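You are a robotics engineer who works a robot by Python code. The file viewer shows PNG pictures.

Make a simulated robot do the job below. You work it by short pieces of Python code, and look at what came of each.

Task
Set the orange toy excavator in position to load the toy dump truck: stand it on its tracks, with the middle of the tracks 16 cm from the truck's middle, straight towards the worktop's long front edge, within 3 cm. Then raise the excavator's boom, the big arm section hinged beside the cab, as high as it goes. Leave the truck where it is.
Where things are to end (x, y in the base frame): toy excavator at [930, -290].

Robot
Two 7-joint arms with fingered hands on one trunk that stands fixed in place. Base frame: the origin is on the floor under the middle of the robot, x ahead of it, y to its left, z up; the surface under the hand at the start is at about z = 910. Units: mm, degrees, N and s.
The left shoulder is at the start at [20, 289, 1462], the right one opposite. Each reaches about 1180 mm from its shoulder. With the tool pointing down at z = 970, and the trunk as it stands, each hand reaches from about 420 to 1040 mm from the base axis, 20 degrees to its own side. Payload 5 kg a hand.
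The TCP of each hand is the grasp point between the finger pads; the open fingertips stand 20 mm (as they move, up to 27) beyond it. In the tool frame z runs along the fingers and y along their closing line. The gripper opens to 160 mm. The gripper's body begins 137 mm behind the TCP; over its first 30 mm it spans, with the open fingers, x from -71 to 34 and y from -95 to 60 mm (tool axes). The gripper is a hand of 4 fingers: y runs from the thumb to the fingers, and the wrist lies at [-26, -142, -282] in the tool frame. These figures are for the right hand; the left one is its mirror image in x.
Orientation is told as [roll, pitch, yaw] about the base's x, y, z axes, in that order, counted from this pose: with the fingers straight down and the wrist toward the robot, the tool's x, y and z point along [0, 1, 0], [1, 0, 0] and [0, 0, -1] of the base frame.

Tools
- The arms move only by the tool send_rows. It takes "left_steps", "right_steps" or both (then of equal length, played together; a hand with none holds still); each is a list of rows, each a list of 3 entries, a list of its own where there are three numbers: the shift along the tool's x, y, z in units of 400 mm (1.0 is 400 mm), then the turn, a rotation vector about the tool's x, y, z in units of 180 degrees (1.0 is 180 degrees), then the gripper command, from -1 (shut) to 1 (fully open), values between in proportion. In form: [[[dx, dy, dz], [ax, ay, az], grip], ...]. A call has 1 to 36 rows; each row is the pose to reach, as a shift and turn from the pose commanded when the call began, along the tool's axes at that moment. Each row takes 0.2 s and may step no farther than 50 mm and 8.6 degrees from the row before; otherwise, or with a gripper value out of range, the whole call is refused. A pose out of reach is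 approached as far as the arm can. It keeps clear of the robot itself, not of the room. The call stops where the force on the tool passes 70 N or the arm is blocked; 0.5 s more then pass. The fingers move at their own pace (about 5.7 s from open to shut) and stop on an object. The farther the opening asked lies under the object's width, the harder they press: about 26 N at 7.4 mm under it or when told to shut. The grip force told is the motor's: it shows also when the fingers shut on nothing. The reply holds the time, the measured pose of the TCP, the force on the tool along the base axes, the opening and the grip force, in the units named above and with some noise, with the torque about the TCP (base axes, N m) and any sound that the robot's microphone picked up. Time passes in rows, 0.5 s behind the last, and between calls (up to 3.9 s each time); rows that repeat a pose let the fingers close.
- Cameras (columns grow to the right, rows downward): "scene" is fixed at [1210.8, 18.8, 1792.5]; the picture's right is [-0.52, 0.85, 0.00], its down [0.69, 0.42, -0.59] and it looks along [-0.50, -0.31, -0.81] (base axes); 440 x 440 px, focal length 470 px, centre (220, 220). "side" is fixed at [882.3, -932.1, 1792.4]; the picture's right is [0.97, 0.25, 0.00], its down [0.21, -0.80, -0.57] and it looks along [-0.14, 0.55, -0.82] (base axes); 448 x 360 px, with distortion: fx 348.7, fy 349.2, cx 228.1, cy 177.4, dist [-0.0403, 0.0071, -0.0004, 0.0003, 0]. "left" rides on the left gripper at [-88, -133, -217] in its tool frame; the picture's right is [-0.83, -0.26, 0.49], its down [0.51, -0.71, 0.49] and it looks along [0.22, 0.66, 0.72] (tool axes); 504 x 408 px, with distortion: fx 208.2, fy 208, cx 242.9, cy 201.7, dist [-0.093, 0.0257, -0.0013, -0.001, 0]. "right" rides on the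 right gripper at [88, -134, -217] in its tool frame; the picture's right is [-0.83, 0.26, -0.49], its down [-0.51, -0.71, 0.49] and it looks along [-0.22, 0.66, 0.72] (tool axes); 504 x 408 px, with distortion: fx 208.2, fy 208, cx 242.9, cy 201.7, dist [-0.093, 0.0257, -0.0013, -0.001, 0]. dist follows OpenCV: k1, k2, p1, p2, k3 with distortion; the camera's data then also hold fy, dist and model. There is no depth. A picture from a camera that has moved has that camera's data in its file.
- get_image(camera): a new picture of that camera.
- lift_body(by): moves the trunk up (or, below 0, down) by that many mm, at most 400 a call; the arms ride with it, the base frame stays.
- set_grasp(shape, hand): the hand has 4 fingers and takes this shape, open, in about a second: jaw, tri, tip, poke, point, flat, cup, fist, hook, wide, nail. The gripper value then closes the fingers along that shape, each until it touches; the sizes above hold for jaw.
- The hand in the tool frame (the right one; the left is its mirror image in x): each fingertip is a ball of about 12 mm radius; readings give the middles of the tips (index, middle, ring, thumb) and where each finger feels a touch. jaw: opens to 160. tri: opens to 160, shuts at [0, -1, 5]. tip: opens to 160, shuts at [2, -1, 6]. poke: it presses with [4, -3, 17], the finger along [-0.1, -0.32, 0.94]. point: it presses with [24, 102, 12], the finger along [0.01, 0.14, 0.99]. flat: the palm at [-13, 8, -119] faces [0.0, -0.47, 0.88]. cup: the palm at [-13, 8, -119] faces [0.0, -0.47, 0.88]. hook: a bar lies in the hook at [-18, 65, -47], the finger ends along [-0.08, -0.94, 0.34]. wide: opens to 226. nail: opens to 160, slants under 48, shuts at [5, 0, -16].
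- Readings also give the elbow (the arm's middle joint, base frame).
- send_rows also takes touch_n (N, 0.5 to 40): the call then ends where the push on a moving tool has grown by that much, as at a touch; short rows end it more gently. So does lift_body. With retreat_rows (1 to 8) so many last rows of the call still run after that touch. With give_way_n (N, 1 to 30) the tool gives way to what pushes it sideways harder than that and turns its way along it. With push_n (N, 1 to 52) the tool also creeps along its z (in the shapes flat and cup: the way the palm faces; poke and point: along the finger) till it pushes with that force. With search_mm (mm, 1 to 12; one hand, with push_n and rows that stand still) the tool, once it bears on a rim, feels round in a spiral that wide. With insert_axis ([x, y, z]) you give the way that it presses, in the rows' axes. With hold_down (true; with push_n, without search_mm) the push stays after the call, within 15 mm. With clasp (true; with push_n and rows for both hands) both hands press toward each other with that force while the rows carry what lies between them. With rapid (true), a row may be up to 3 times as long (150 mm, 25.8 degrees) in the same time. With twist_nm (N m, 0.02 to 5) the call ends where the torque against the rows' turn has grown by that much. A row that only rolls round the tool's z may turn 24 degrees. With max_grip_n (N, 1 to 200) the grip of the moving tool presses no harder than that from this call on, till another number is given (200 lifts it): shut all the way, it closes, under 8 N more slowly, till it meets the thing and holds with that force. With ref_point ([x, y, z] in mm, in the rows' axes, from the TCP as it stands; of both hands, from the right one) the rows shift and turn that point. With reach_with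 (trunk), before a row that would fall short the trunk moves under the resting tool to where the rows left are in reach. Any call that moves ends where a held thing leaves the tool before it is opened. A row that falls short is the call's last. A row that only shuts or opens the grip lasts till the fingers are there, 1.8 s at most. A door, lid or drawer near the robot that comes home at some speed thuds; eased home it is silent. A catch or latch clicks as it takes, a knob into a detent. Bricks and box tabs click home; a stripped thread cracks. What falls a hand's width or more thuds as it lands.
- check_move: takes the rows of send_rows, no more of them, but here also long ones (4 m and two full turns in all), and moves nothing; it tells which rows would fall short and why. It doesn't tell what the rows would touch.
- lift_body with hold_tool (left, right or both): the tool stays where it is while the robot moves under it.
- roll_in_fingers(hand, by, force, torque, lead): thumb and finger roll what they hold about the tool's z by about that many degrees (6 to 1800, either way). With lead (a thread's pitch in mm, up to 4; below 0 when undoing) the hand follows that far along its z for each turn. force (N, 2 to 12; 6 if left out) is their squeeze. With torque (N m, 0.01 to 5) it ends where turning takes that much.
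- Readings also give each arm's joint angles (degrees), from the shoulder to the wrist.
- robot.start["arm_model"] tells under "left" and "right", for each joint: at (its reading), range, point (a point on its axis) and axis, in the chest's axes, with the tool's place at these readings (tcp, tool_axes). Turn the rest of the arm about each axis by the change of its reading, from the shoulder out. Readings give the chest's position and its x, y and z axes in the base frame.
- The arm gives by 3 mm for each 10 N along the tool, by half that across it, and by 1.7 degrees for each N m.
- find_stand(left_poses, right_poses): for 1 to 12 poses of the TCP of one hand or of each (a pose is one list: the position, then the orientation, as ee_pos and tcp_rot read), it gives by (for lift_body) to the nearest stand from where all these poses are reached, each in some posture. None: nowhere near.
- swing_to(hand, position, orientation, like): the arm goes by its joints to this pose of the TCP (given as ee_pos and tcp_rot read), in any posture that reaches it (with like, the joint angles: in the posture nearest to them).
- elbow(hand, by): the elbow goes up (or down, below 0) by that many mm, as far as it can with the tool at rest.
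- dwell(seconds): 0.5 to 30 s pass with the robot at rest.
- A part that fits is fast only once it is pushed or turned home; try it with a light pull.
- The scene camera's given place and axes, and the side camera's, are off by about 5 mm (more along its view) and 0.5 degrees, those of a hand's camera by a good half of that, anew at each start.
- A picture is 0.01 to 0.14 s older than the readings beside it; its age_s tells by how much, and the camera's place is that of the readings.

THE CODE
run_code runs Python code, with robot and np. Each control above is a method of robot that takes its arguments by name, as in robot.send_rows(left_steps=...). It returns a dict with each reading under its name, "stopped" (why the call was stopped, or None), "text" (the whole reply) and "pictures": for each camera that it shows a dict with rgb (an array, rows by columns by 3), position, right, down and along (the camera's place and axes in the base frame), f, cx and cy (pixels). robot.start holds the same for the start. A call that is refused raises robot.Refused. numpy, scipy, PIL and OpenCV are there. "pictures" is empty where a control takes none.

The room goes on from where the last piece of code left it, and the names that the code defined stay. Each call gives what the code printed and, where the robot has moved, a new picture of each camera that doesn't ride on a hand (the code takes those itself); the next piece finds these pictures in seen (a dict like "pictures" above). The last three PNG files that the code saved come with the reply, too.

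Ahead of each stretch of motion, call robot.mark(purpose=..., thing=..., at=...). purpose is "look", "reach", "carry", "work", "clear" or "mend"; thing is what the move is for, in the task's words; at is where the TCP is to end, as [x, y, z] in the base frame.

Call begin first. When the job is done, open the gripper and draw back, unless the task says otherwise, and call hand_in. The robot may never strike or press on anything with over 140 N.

Request:
begin()

```text
The code runs in /workdir/runs/start0.
t: 0.0
left_ee_pos: [741.4, 3.2, 1132.2]
left_tcp_rot: [0.0, 0.1, 0.1]
left_contact_force: [-0.3, 0.0, 0.2]
left_torque: [-0.02, 0.02, 0.0]
left_grip_width: 159.2
left_grasp_force: 0.0
left_shape: jaw
left_fingertips: [[-10.6, 91.1, 5.0], [19.2, 92.3, 6.2], [48.1, 93.4, 0.4], [0.2, -93.4, 3.4]]
left_joint angles: [121.3, 5.9, 42.2, 96.5, 74.1, 43.2, -79.8]
left_elbow: [415.6, 312.3, 1672.6]
right_ee_pos: [574.3, -568.7, 1208.1]
right_tcp_rot: [0.1, 0.2, 0.0]
right_contact_force: [-0.2, -0.3, 0.3]
right_torque: [0.05, 0.02, -0.02]
right_grip_width: 159.5
right_grasp_force: 0.0
right_shape: jaw
right_fingertips: [[11.0, 91.2, 5.2], [-19.4, 91.5, 6.0], [-47.9, 92.4, 0.0], [-0.5, -92.7, 3.3]]
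right_joint angles: [165.9, 36.4, -23.4, 118.0, -39.4, -2.6, -3.0]
right_elbow: [139.4, -566.6, 1795.0]
trunk travel left (down, up): [-464.0, 226.0]
chest position: [9.7, -5.7, 1461.1]
chest axes: [[1.0, 0.0002, -0.0072], [-0.0002, 1.0, 0.0033], [0.0072, -0.0033, 1.0]]
at 0 s; pictures: scene, side
```

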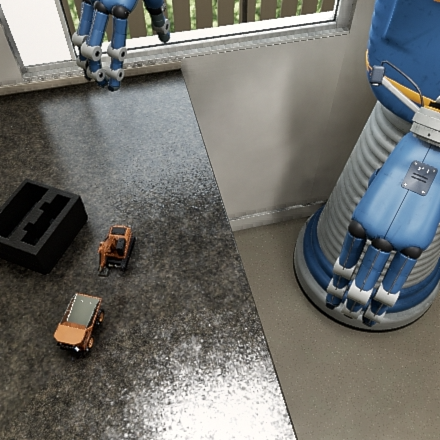

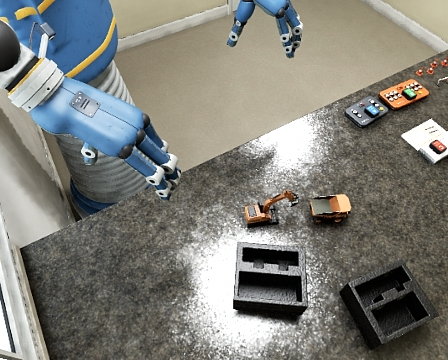

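```python
from PIL import Image
import cv2
print(robot.start.keys())
print(robot.start['arm_model'])
P={}
for c in ['scene','side','left','right']:
    r=robot.get_image(camera=c)
    P[c]=r['pictures'][c]
    print(c,{k:v for k,v in P[c].items() if k!='rgb'})
def crop(p,box,s,name):
    im=Image.fromarray(p['rgb']).crop(box)
    im=im.resize((im.width*s,im.height*s),Image.BICUBIC); im.save(name)
crop(P['scene'],(30,200,170,370),6,'a.png')
crop(P['side'],(230,170,370,250),8,'b.png')
a=np.concatenate([P['left']['rgb'],P['right']['rgb']],1)
Image.fromarray(a).resize((1512,612)).save('c.png')
```

```text
dict_keys(['stopped', 'text', 't', 'left_ee_pos', 'left_tcp_rot', 'left_contact_force', 'left_torque', 'left_grip_width', 'left_grasp_force', 'left_shape', 'left_fingertips', 'left_joint angles', 'left_elbow', 'right_ee_pos', 'right_tcp_rot', 'right_contact_force', 'right_torque', 'right_grip_width', 'right_grasp_force', 'right_shape', 'right_fingertips', 'right_joint angles', 'right_elbow', 'trunk travel left (down, up)', 'chest position', 'chest axes', 'pictures', 'arm_model'])
{'left': {'at': [121.34, 5.94, 42.21, 96.51, 74.12, 43.21, -79.79], 'range': [[-66.0, 170.0], [-23.0, 147.0], [-147.0, 147.0], [2.0, 144.0], [-164.0, 164.0], [-115.0, 115.0], [-172.0, 172.0]], 'point': [[9.5, 213.0, 0.3], [9.5, 293.8, 0.1], [123.0, 308.0, 70.2], [403.3, 317.7, 213.5], [480.4, 229.1, 143.7], [578.7, 38.9, -37.7], [612.4, 38.6, -81.2]], 'axis': [[0.0, -1.0, 0.0033], [-0.5262, 0.0028, 0.8504], [-0.8458, -0.1052, -0.523], [0.2883, 0.7347, -0.6141], [-0.35, 0.6778, 0.6465], [0.7783, -0.1736, 0.6034], [-0.612, 0.0049, 0.7908]], 'slides': [False, False, False, False, False, False, False], 'tcp': [724.7, 10.7, -317.7], 'tool_axes': [[0.0, 1.0, -0.0062], [0.9999, 0.0001, 0.0129], [0.0129,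 -0.0062, -0.9999]]}, 'right': {'at': [165.9, 36.42, -23.43, 118.0, -39.44, -2.65, -3.0], 'range': [[-66.0, 170.0], [-23.0, 147.0], [-147.0, 147.0], [2.0, 144.0], [-164.0, 164.0], [-115.0, 115.0], [-172.0, 172.0]], 'point': [[9.5, -203.5, 1.7], [9.5, -284.3, 1.9], [35.1, -363.6, 107.1], [123.6, -559.8, 337.0], [228.7, -583.9, 253.2], [410.7, -585.7, 39.4], [444.4, -585.9, -4.0]], 'axis': [[0.0, -1.0, 0.0033], [0.9716, -0.0008, -0.2367], [0.1905, -0.5911, 0.7838], [0.5154, 0.7397, 0.4327], [0.6483, -0.0063, -0.7614], [-0.0419, -0.9987, -0.0274], [0.6125, -0.004, -0.7905]], 'slides': [False, False, False, False, False, False, False], 'tcp': [556.9, -560.7, -240.7], 'tool_axes': [[0.0005, 1.0, -0.0047], [0.9999, -0.0004, 0.0135], [0.0134, -0.0047, -0.9999]]}}
scene {'position': array([1210.8,   18.8, 1792.5]), 'right': array([-0.5195,  0.8544,  0.    ]), 'down': array([ 0.6894,  0.4192, -0.5908]), 'along': array([-0.5048, -0.3069, -0.8068]), 'f': 470.1, 'cx': 220.0, 'cy': 220.0, 'age_s': 0.119}
side {'position': array([ 882.3, -932.1, 1792.4]), 'right': array([0.968, 0.251, 0.   ]), 'down': array([ 0.2066, -0.7966, -0.5682]), 'along': array([-0.1426,  0.55  , -0.8229]), 'f': 348.7, 'cx': 228.1, 'cy': 177.4, 'fy': 349.2, 'dist': array([-0.0403,  0.0071, -0.0004,  0.0003,  0.    ]), 'model': 'radial', 'age_s': 0.064}
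left {'position': array([ 607.5,  -85.2, 1347.9]), 'right': array([-0.2575, -0.8346, -0.4871]), 'down': array([-0.7107,  0.5051, -0.4898]), 'along': array([ 0.6548,  0.2201, -0.7231]), 'f': 208.2, 'cx': 242.9, 'cy': 201.7, 'fy': 208.0, 'dist': array([-0.093 ,  0.0257, -0.0013, -0.001 ,  0.    ]), 'model': 'radial', 'age_s': 0.047}
right {'position': array([ 440. , -480.7, 1424.6]), 'right': array([ 0.258 , -0.836 ,  0.4843]), 'down': array([-0.7093, -0.5043, -0.4925]), 'along': array([ 0.656 , -0.2164, -0.7231]), 'f': 208.2, 'cx': 242.9, 'cy': 201.7, 'fy': 208.0, 'dist': array([-0.093 ,  0.0257, -0.0013, -0.001 ,  0.    ]), 'model': 'radial', 'age_s': 0.05}
at 0 s; pictures: a.png, b.png, c.png
```

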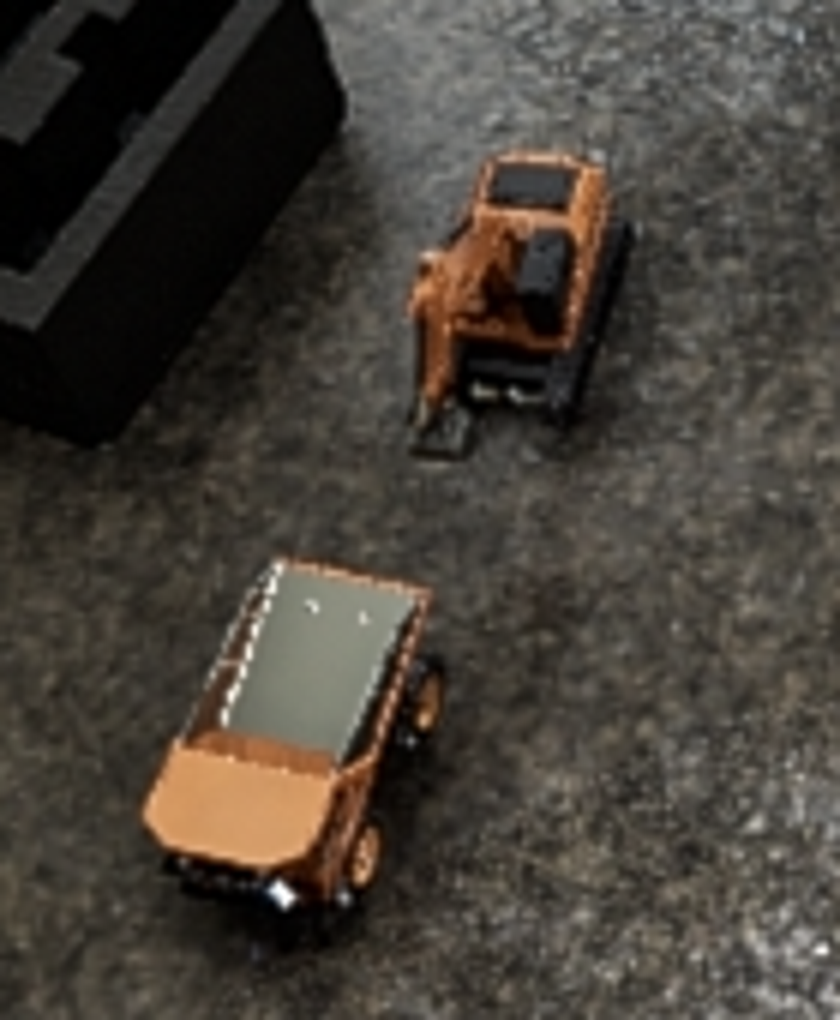

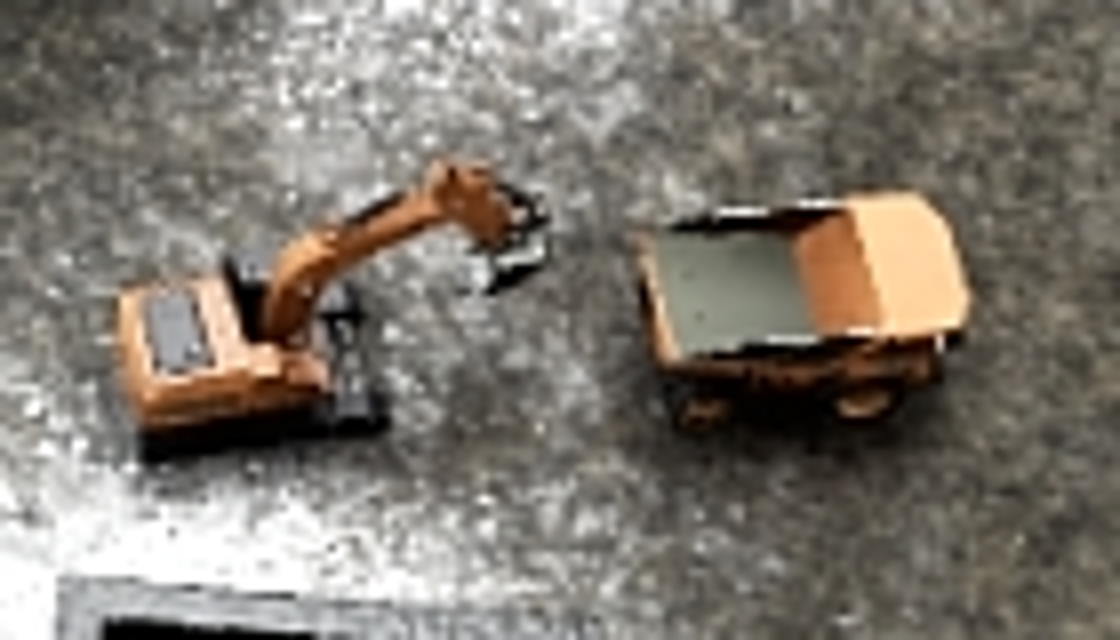

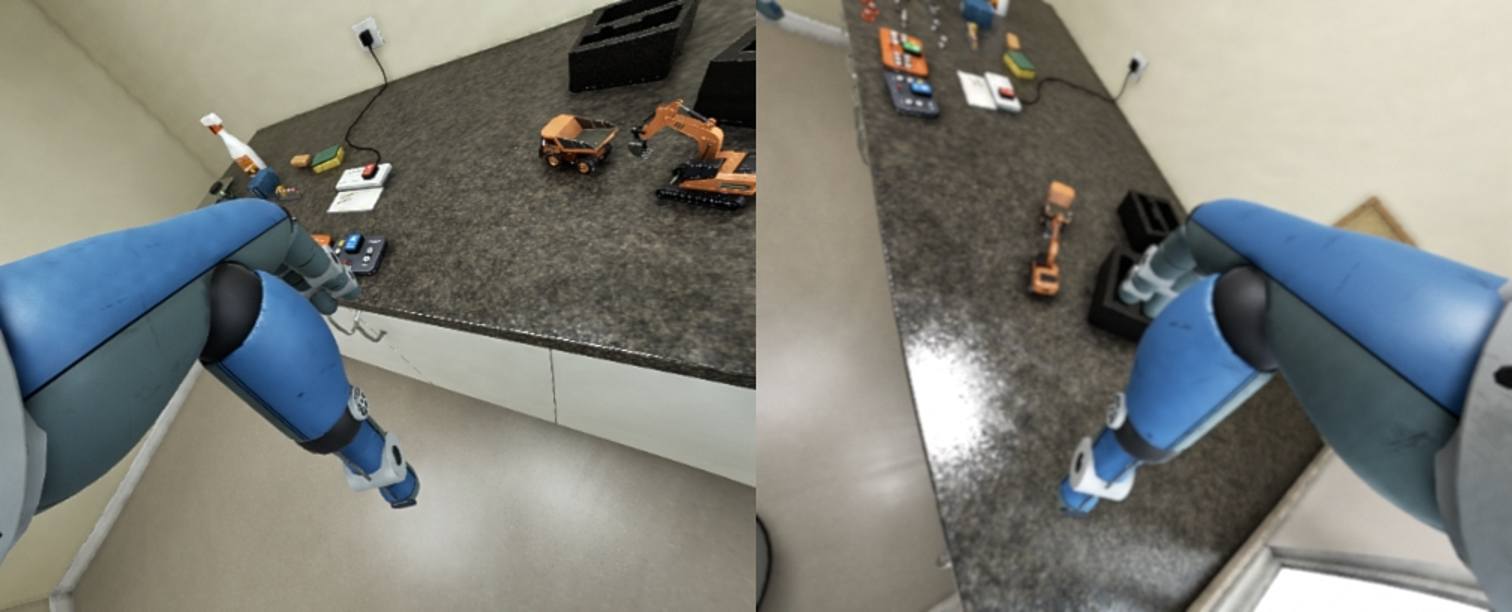

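```python
def K(p): return np.array([[p['f'],0,p['cx']],[0,p.get('fy',p['f']),p['cy']],[0,0,1.]])
def D(p): return np.array(p.get('dist',np.zeros(5)),float)
def Rc(p): return np.array([p['right'],p['down'],p['along']])
def ray(p,u,v):
    x=cv2.undistortPointsIter(np.array([[[u,v]]],float),K(p),D(p),None,None,(3,100,1e-9))[0,0]
    d=Rc(p).T@np.array([x[0],x[1],1]); return np.array(p['position'],float),d/np.linalg.norm(d)
def onz(p,u,v,z):
    o,d=ray(p,u,v); return o+d*(z-o[2])/d[2]
def proj(p,X):
    X=np.atleast_2d(np.array(X,float)); c=(X-p['position'])@Rc(p).T
    uv,_=cv2.projectPoints(c,np.zeros(3),np.zeros(3),K(p),D(p)); return uv[:,0]
def tri(obs):
    A=np.zeros((3,3));b=np.zeros(3);rs=[]
    for p,u,v in obs:
        o,d=ray(p,u,v);M=np.eye(3)-np.outer(d,d);A+=M;b+=M@o;rs.append((o,M))
    X=np.linalg.solve(A,b); return X,[round(np.linalg.norm(M@(X-o)),1) for o,M in rs]
def ortho(p,z,x0,x1,y0,y1,s):
    # up = +x, left=+y
    xs=np.arange(x1,x0,-1/s); ys=np.arange(y1,y0,-1/s)
    Y,X=np.meshgrid(ys,xs)
    uv=proj(p,np.c_[X.ravel(),Y.ravel(),np.full(X.size,z)]).astype(np.float32)
    im=cv2.remap(p['rgb'],uv[:,0].reshape(X.shape),uv[:,1].reshape(X.shape),cv2.INTER_CUBIC)
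    im=np.ascontiguousarray(im)
    for x in range(int(np.ceil(x0/100))*100,int(x1),100):
        r=int((x1-x)*s); cv2.line(im,(0,r),(im.shape[1],r),(0,255,0),1); cv2.putText(im,str(x),(2,r-2),0,0.45,(255,255,0),1)
    for y in range(int(np.ceil(y0/100))*100,int(y1),100):
        c=int((y1-y)*s); cv2.line(im,(c,0),(c,im.shape[0]),(0,255,0),1); cv2.putText(im,str(y),(c+2,12),0,0.45,(255,255,0),1)
    return im
Image.fromarray(ortho(P['scene'],910,500,1400,-800,200,1)).save('a.png')
Image.fromarray(ortho(P['side'],910,400,1500,-800,400,1)).save('b.png')
for u,v in [(182,70),(232,229),(297,438)]: print(onz(P['scene'],u,v,910))
for u,v in [(20,246),(230,151),(447,52)]: print(onz(P['side'],u,v,910))
crop(P['left'],(340,50,504,160),8,'c.png')
```

```text
[ 236.24520532 -708.74369666  910.        ]
[ 666.2023738  -280.07095298  910.        ]
[990.17324567  41.208039   910.        ]
[ 233.60324864 -707.22052687  910.        ]
[ 709.25909803 -240.15263203  910.        ]
[1457.88672641  505.64623171  910.        ]
at 0 s; pictures: a.png, b.png, c.png
```

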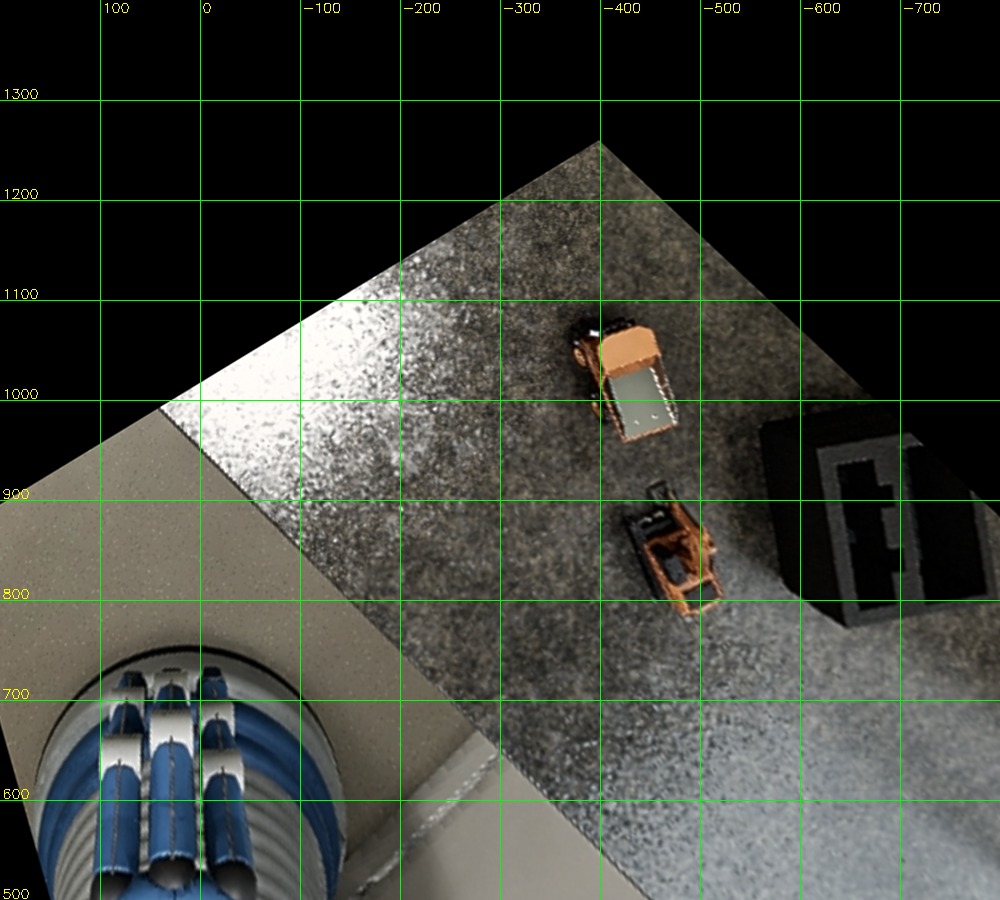

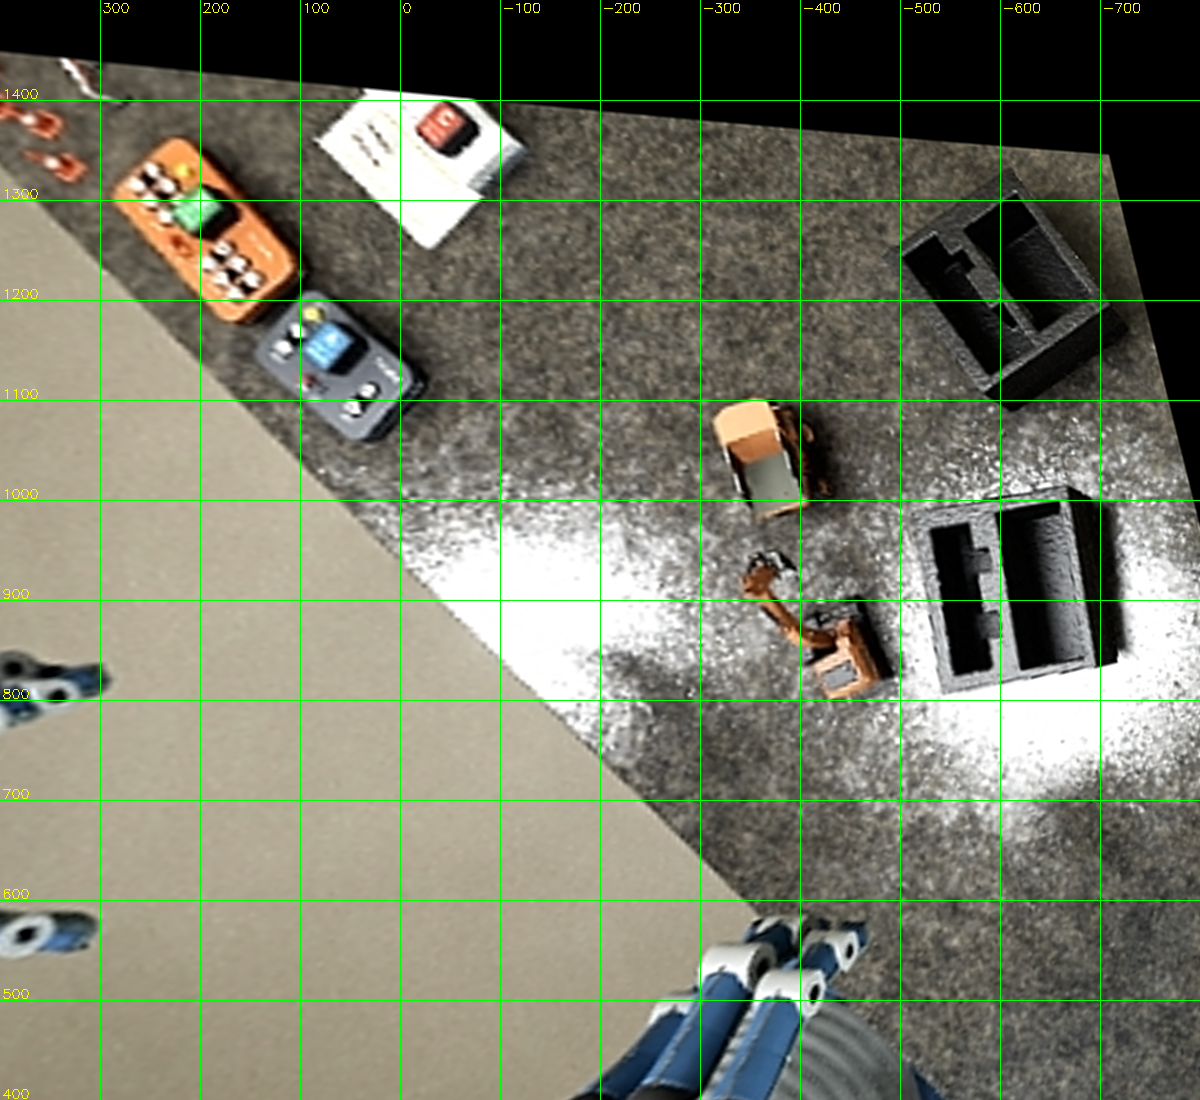

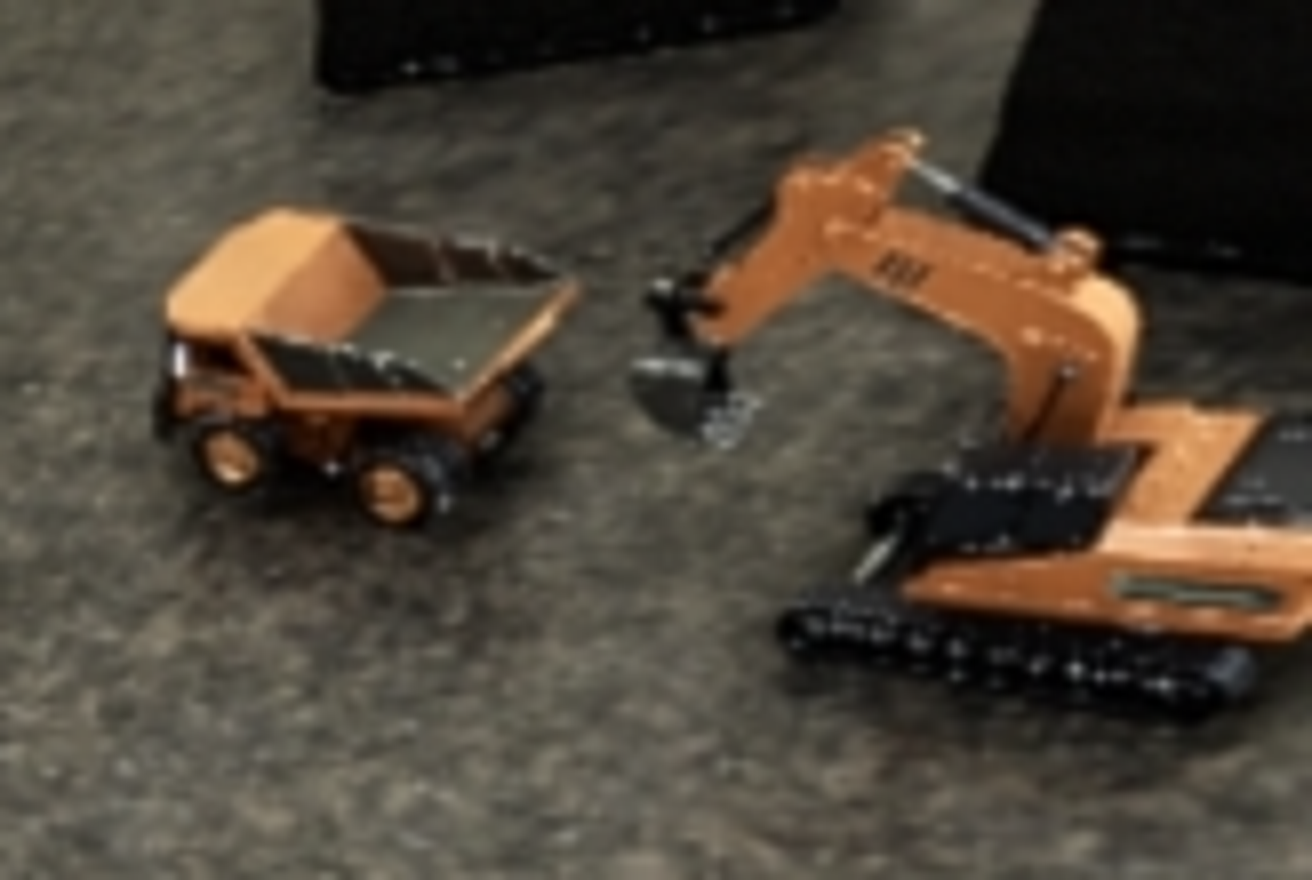

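```python
def avg(c,n=8):
    ps=[robot.get_image(camera=c)['pictures'][c] for i in range(n)]
    p=dict(ps[-1]); p['rgb']=np.clip(np.mean([q['rgb'].astype(float) for q in ps],0),0,255).astype(np.uint8)
    for k in ['position','right','down','along']: p[k]=np.mean([q[k] for q in ps],0)
    return p
P={c:avg(c,6) for c in ['scene','side','left','right']}
def zoom(p,box,s,name=None,gamma=0.7,pts=None,lines=None,step=10):
    x0,y0,x1,y1=box
    M=np.array([[s,0,-x0*s],[0,s,-y0*s]],float)
    src=(255*(p['rgb']/255.)**gamma).astype(np.uint8)
    im=cv2.warpAffine(src,M,(int((x1-x0)*s),int((y1-y0)*s)),flags=cv2.INTER_CUBIC)
    for u in range(int(np.ceil(x0/step))*step,int(x1),step):
        c=int((u-x0)*s); cv2.line(im,(c,0),(c,8),(255,255,0),1); cv2.putText(im,str(u),(c+2,20),0,0.45,(255,255,0),1)
        for v in range(int(np.ceil(y0/step))*step,int(y1),step):
            cv2.circle(im,(c,int((v-y0)*s)),1,(0,255,255),-1)
    for v in range(int(np.ceil(y0/step))*step,int(y1),step):
        r=int((v-y0)*s); cv2.line(im,(0,r),(8,r),(255,255,0),1); cv2.putText(im,str(v),(10,r+4),0,0.45,(255,255,0),1)
    f=lambda X:[tuple(np.round((q-[x0,y0])*s).astype(int).tolist()) for q in proj(p,X)]
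    if pts is not None:
        for q in f(pts): cv2.circle(im,q,4,(255,0,255),1)
    if lines is not None:
        for L in lines:
            q=f(L)
            for a,b in zip(q[:-1],q[1:]): cv2.line(im,a,b,(0,255,0),1)
    if name: Image.fromarray(im).save(name)
    return im
zoom(P['scene'],(85,215,150,285),13,'a.png')
zoom(P['side'],(235,180,310,235),14,'b.png')
zoom(P['right'],(165,110,235,205),10,'c.png')
```

```text
at 0 s; pictures: a.png, b.png, c.png
```

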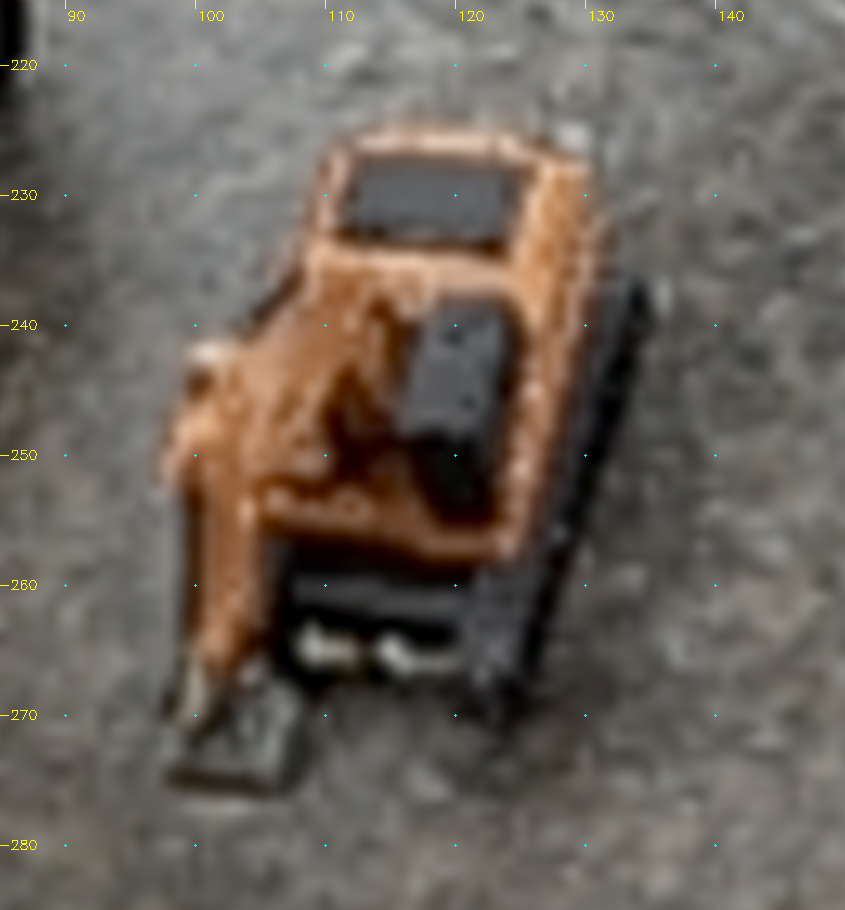

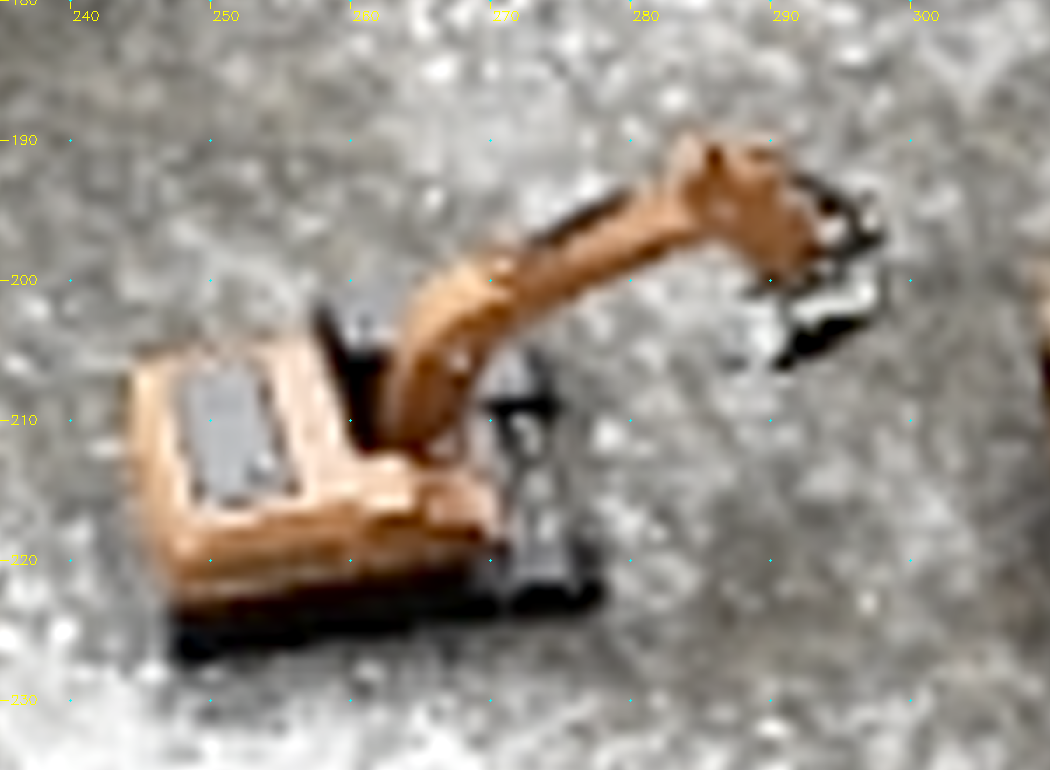

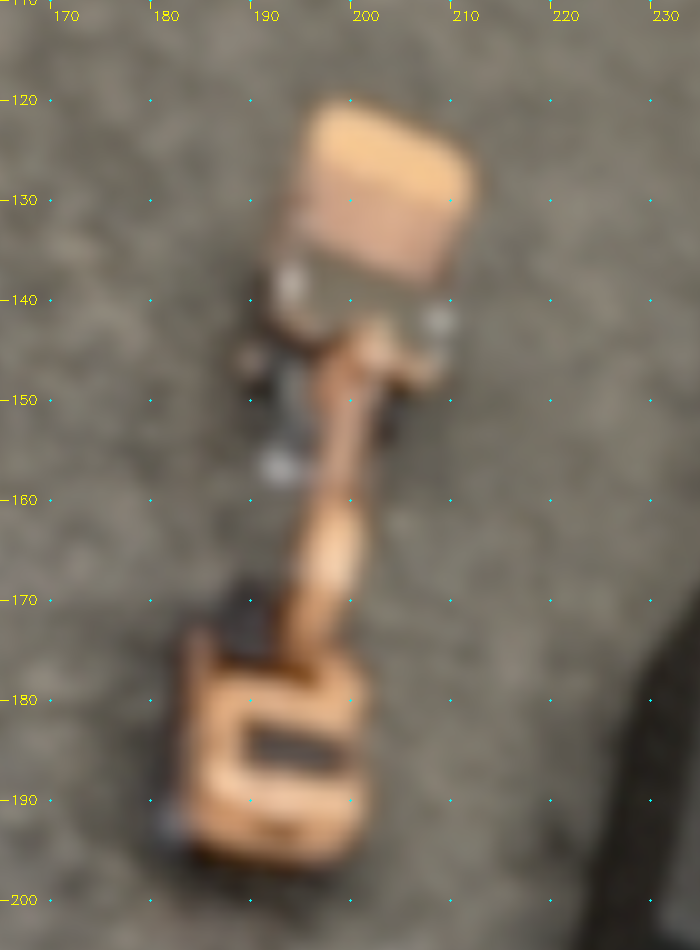

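```python
zoom(P['left'],(410,55,504,150),12,'a.png')
zoom(P['left'],(350,65,420,125),12,'b.png')
sc,sd,lf,rt=[P[c] for c in ['scene','side','left','right']]
np.set_printoptions(precision=1,suppress=True)
print('lid centre',tri([(sc,118.3,230.8),(sd,251.7,210.7),(rt,194.5,185)]))
print('lid FL',tri([(sc,124,234.8),(sd,253.5,205.5),(lf,489,115)]))
print('lid FR',tri([(sc,111,233.5),(sd,256.5,215),(lf,498,101.5)]))
print('lid RL',tri([(sc,125.7,228),(sd,247.3,206.3)]))
print('lid RR',tri([(sc,112.5,227),(sd,249,216)]))
print('stick top',tri([(sc,101,242),(sd,284.5,190.5),(lf,452.5,67),(rt,202.5,145)]))
print('bucket',tri([(sc,102.5,274),(sd,297,201),(lf,420,95)]))
```

```text
lid centre (array([ 826.7, -468.8,  958.2]), [np.float64(2.8), np.float64(3.4), np.float64(3.4)])
lid FL (array([ 828.9, -453. ,  963.1]), [np.float64(2.8), np.float64(2.0), np.float64(3.6)])
lid FR (array([ 842.4, -479.3,  964.5]), [np.float64(2.6), np.float64(1.4), np.float64(3.6)])
lid RL (array([ 814.9, -458.8,  964.1]), [np.float64(1.5), np.float64(1.5)])
lid RR (array([ 826.3, -485.9,  962.1]), [np.float64(1.9), np.float64(1.9)])
stick top (array([ 900. , -434.6, 1039.3]), [np.float64(3.1), np.float64(2.8), np.float64(4.5), np.float64(6.0)])
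bucket (array([ 938.4, -419.5,  982.5]), [np.float64(1.7), np.float64(3.2), np.float64(2.1)])
at 0 s; pictures: a.png, b.png
```

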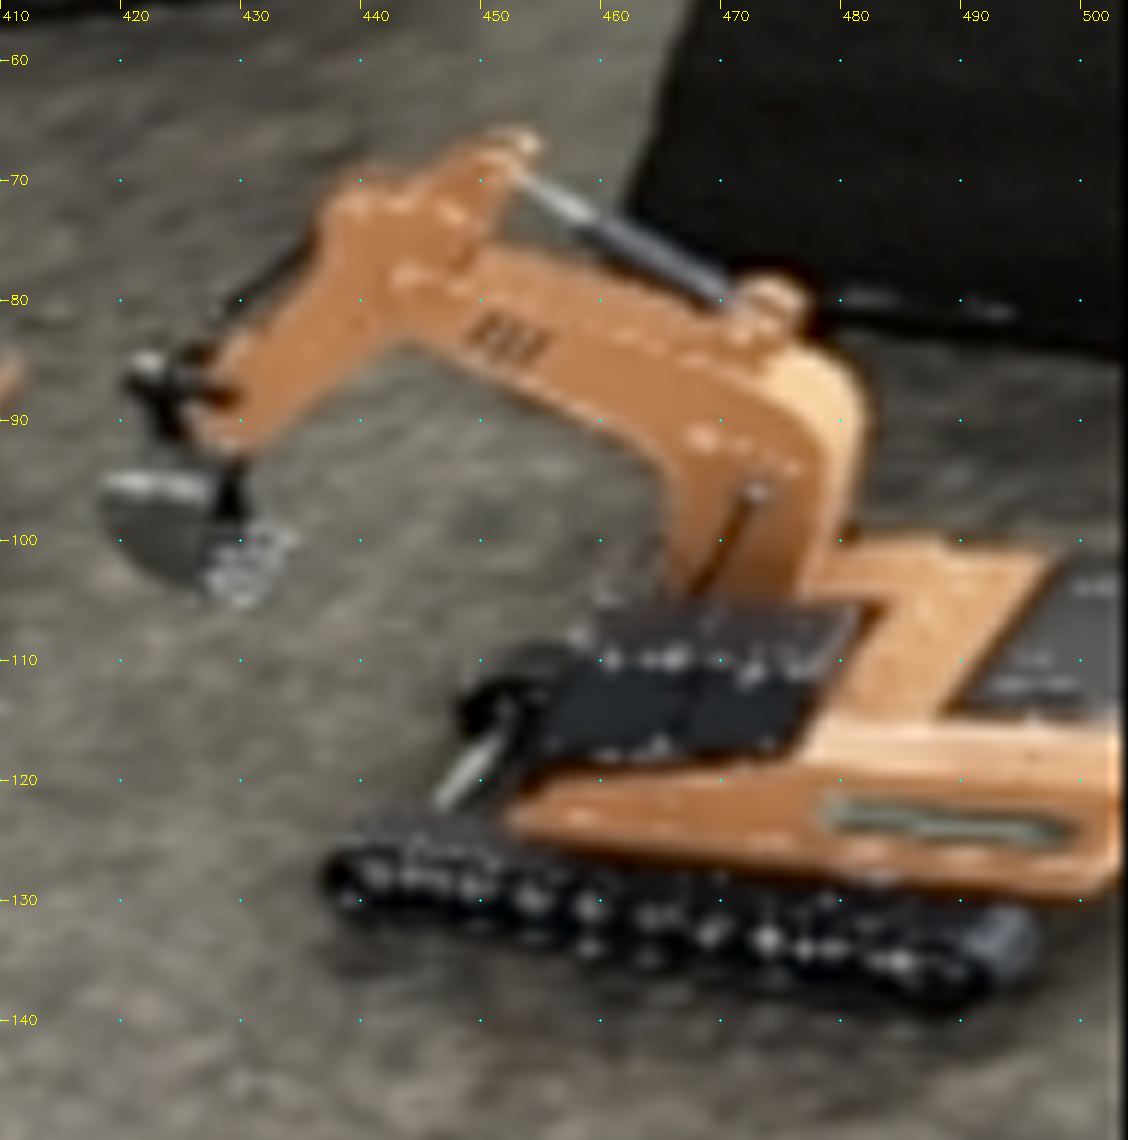

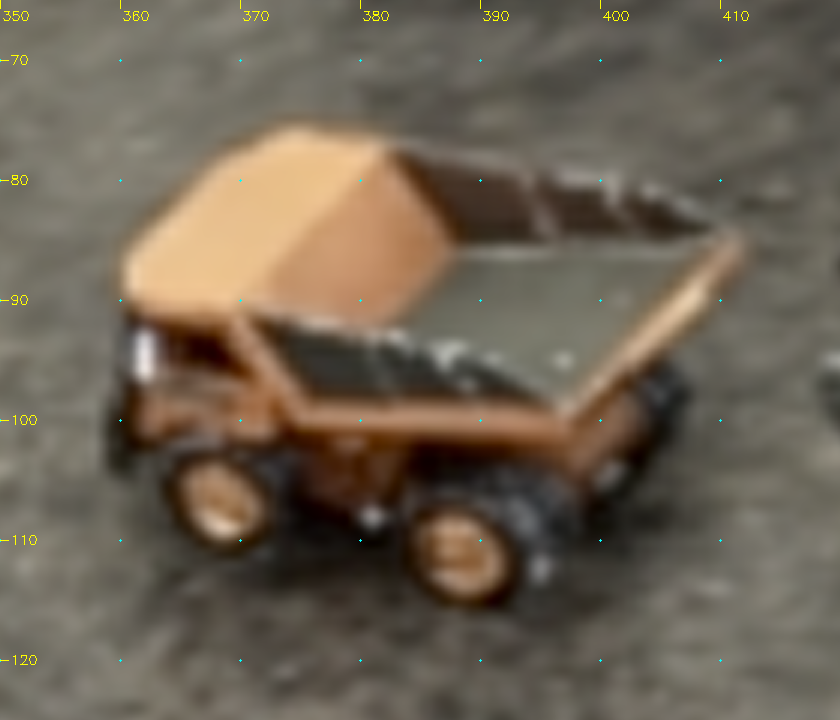

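```python
from scipy.optimize import least_squares
from scipy.spatial.transform import Rotation as Rot
cams={'sc':sc,'sd':sd,'lf':lf,'rt':rt}
OBS={
'lidFL':[('sc',124,234.8),('sd',253.5,205.5),('lf',489,115),('rt',189.5,181.7)],
'lidFR':[('sc',111,233.5),('sd',256.5,215),('lf',498,101.5),('rt',200,184)],
'lidRL':[('sc',125.7,228),('sd',247.3,206.3),('rt',188.7,186)],
'lidRR':[('sc',112.5,226.7),('sd',249.3,216),('rt',199.5,188.3)],
'stick':[('sc',101,242.3),('sd',284.3,190.7),('lf',452.5,67),('rt',202.3,144.5)],
'truckRL':[('sc',101.3,298),('sd',309.6,198.8),('lf',397,99.7)],
'truckRR':[('sc',76,293),('sd',312.8,215.5),('lf',411.8,84.5),('rt',208.5,148.5)],
'truckCL':[('sc',85.3,328),('sd',335.5,195.3),('lf',370.5,90.8)],
'truckCR':[('sc',59,323.8),('sd',340,211.5),('lf',381.7,77.3)],
'hubFL':[('sc',90.7,342.3),('lf',368.3,106.7)],
'hubRL':[('sc',101,316.3),('lf',388,111.3)],
}
def adj(p,d):
    q=dict(p);R=Rot.from_rotvec(np.radians(d[3:])).as_matrix()
    q['position']=p['position']+d[:3]
    for k in ['right','down','along']: q[k]=R@p[k]
    return q
def bundle(cams,OBS,sig):
    cn=list(cams);pn=list(OBS)
    X0=np.array([tri([(cams[c],u,v) for c,u,v in OBS[n]])[0] for n in pn])
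    def res(x):
        cs={c:adj(cams[c],x[6*i:6*i+6]) for i,c in enumerate(cn)}
        X=x[6*len(cn):].reshape(-1,3);r=[]
        for n,Xi in zip(pn,X):
            for c,u,v in OBS[n]: r+=list((proj(cs[c],Xi)[0]-[u,v])/0.6)
        for i,c in enumerate(cn): r+=list(x[6*i:6*i+3]/sig[c][0])+list(x[6*i+3:6*i+6]/sig[c][1])
        return np.array(r)
    s=least_squares(res,np.r_[np.zeros(6*len(cn)),X0.ravel()])
    print('cost',s.cost); print(s.x[:6*len(cn)].reshape(-1,6))
    return {c:adj(cams[c],s.x[6*i:6*i+6]) for i,c in enumerate(cn)},dict(zip(pn,s.x[6*len(cn):].reshape(-1,3))),dict(zip(cn,s.x[:6*len(cn)].reshape(-1,6)))
C,X,dC=bundle(cams,OBS,{'sc':(4,.3),'sd':(4,.3),'lf':(2,.2),'rt':(2,.2)})
for k,v in X.items(): print(k,v)
print('track bottom',tri([(C['sc'],125,270),(C['lf'],440,132)]),tri([(C['sc'],135,238),(C['lf'],489,139.5)]))
for z in (910,915):
  print(z,[onz(C['lf'],u,v,z) for u,v in [(440,132),(489,139.5)]],[onz(C['sd'],u,v,z) for u,v in [(248,227.3),(277.5,223.3)]],[onz(C['sc'],u,v,z) for u,v in [(125.5,269),(135,238)]])
def plane(p,O,e1,e2,a0,a1,b0,b1,s,gamma=.7,step=20):
    A,B=np.meshgrid(np.arange(a0,a1,1/s),np.arange(b1,b0,-1/s))
    W=np.array(O)+A.reshape(-1,1)*np.array(e1)+B.reshape(-1,1)*np.array(e2)
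    uv=proj(p,W).astype(np.float32)
    src=(255*(p['rgb']/255.)**gamma).astype(np.uint8)
    im=np.ascontiguousarray(cv2.remap(src,uv[:,0].reshape(A.shape),uv[:,1].reshape(A.shape),cv2.INTER_CUBIC))
    for a in range(int(np.ceil(a0/step))*step,int(a1),step):
        c=int((a-a0)*s); cv2.putText(im,str(a),(c,12),0,0.45,(255,255,0),1)
        for b in range(int(np.ceil(b0/step))*step,int(b1),step):
            r=int((b1-b)*s); cv2.drawMarker(im,(c,r),(0,255,255),0,6); cv2.putText(im,str(b),(2,r),0,0.45,(255,255,0),1)
    return im
lid=np.mean([X[k] for k in ['lidFL','lidFR','lidRL','lidRR']],0)
d=X['stick']-lid; hd=np.degrees(np.arctan2(d[1],d[0])); print(lid,hd)
def hv(h): return np.array([np.cos(np.radians(h)),np.sin(np.radians(h)),0])
O=np.array([lid[0],lid[1],912])
Image.fromarray(plane(C['lf'],O,hv(hd),[0,0,1],-40,150,-30,150,5)).save('a.png')
Image.fromarray(plane(C['sd'],O,hv(hd),[0,0,1],-40,150,-60,150,5)).save('b.png')
Image.fromarray(plane(C['lf'],O+hv(hd+90)*22,hv(hd),[0,0,1],-40,150,-30,150,5)).save('c.png')
```

```text
cost 10.753927279366893
[[-1.8  0.9  1.6 -0.1  0.2 -0.1]
 [-1.4 -0.2 -0.9 -0.1  0.1  0.1]
 [-0.5  0.8 -1.1  0.1  0.1 -0. ]
 [ 1.3 -1.   1.  -0.  -0.2 -0.1]]
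lidFL [ 824.8 -453.6  961.7]
lidFR [ 838.1 -480.4  962.9]
lidRL [ 809.4 -460.1  963.5]
lidRR [ 821.4 -487.7  963.1]
stick [ 897.2 -435.5 1040.8]
truckRL [ 969.6 -395.5  967.8]
truckRR [ 985.9 -445.7  966.9]
truckCL [1035.  -375.7  978.2]
truckCR [1053.7 -422.3  978. ]
hubFL [1041.2 -371.8  928.5]
hubRL [ 989.4 -388.9  929.5]
track bottom (array([ 874.2, -422.6,  912.2]), [np.float64(0.1), np.float64(0.1)]) (array([ 801.5, -448.4,  922.3]), [np.float64(1.3), np.float64(1.3)])
910 [array([ 875.6, -424.3,  910. ]), array([ 807.2, -457.3,  910. ])] [array([ 821.3, -495.1,  910. ]), array([ 899. , -462.1,  910. ])] [array([ 870.8, -424.4,  910. ]), array([ 795.1, -456.4,  910. ])]
915 [array([ 872.5, -420.4,  915. ]), array([ 804.9, -453. ,  915. ])] [array([ 821.7, -497.6,  915. ]), array([ 898.9, -464.8,  915. ])] [array([ 872.7, -421.9,  915. ]), array([ 797.5, -453.7,  915. ])]
[ 823.4 -470.5  962.8] 25.36749878419532
at 0 s; pictures: a.png, b.png, c.png
```

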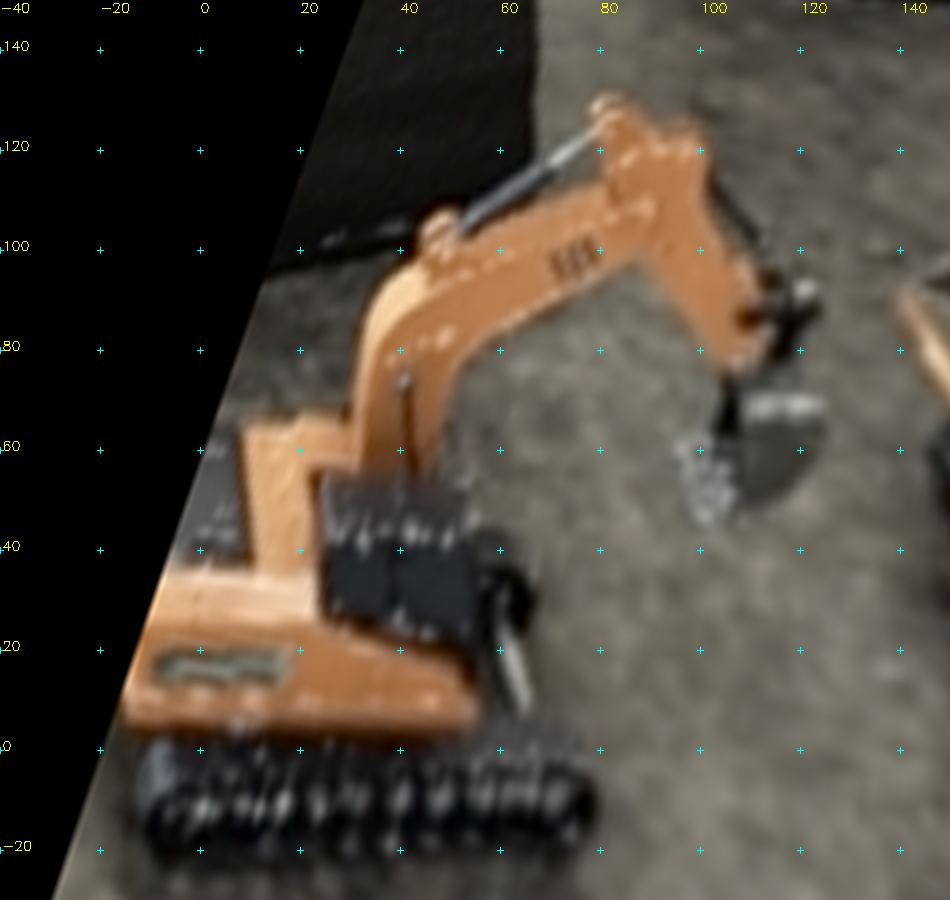

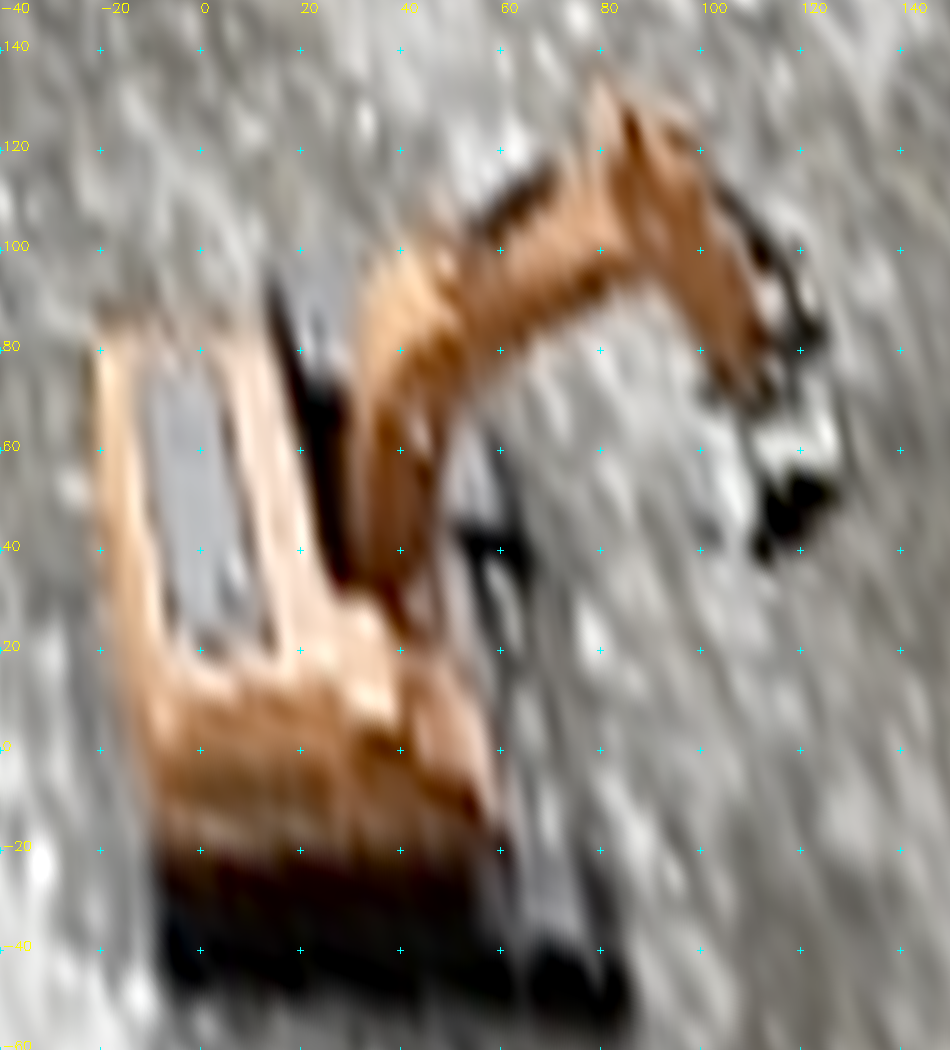

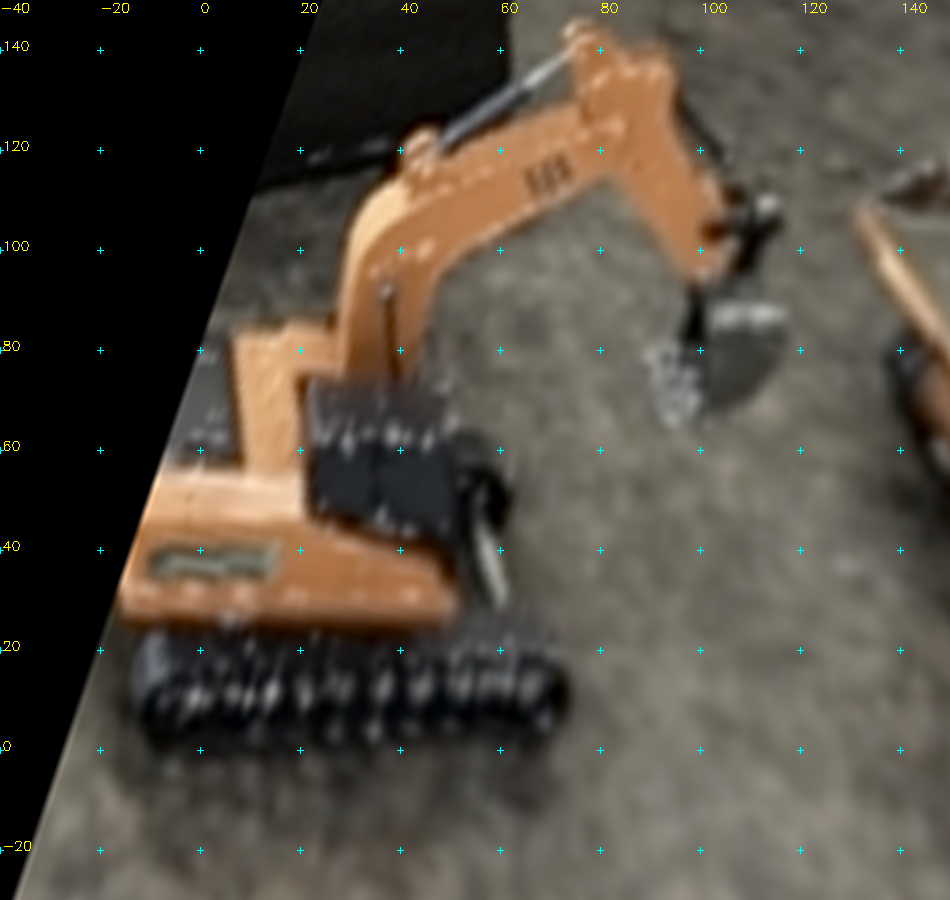

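```python
R0=np.array([[0,1,0],[1,0,0],[0,0,-1.]]).T
def rpy2R(r): return Rot.from_euler('xyz',r,degrees=True).as_matrix()@R0
def R2rpy(R): return Rot.from_matrix(R@R0.T).as_euler('xyz',degrees=True)
st=robot.start
def pose(r,h): return np.array(r[h+'_ee_pos']),rpy2R(r[h+'_tcp_rot'])
pl,Rl=pose(st,'left');pr,Rr=pose(st,'right')
tl=pl+np.array(st['left_fingertips'])@Rl.T; tr=pr+np.array(st['right_fingertips'])@Rr.T
exr=pr+np.array([[-26,-142,-282],[88,-134,-217],[-13,8,-119]])@Rr.T
exl=pl+np.array([[26,-142,-282],[-88,-134,-217],[13,8,-119]])@Rl.T
zoom(sd,(0,0,330,220),4,'a.png',pts=np.r_[tl,tr,exr,exl],step=20)
zoom(lf,(0,100,330,408),3.5,'b.png',pts=np.r_[tl],step=20)
zoom(sc,(60,0,200,110),7,'c.png',pts=np.r_[tr],step=20)
for u,v in [(268,328),(250,310),(225,283),(160,210)]:
    o,d=ray(lf,u,v);o=Rl.T@(o-pl);d=Rl.T@d
    print([o+d*(x-o[0])/d[0] for x in (-10,0,10)])
```

```text
[array([ -10. , -102.5,  -18.4]), array([  0. , -98.4,   6.8]), array([ 10. , -94.3,  32. ])]
[array([-10. , -88.9, -45.4]), array([ -0. , -83.1, -23.6]), array([ 10. , -77.3,  -1.8])]
[array([-10. , -71.4, -76.8]), array([  0. , -63.4, -59. ]), array([ 10. , -55.3, -41.3])]
[array([ -10. ,  -35.2, -141.5]), array([   0. ,  -22.5, -132.1]), array([  10. ,   -9.8, -122.6])]
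at 0 s; pictures: a.png, b.png, c.png
```

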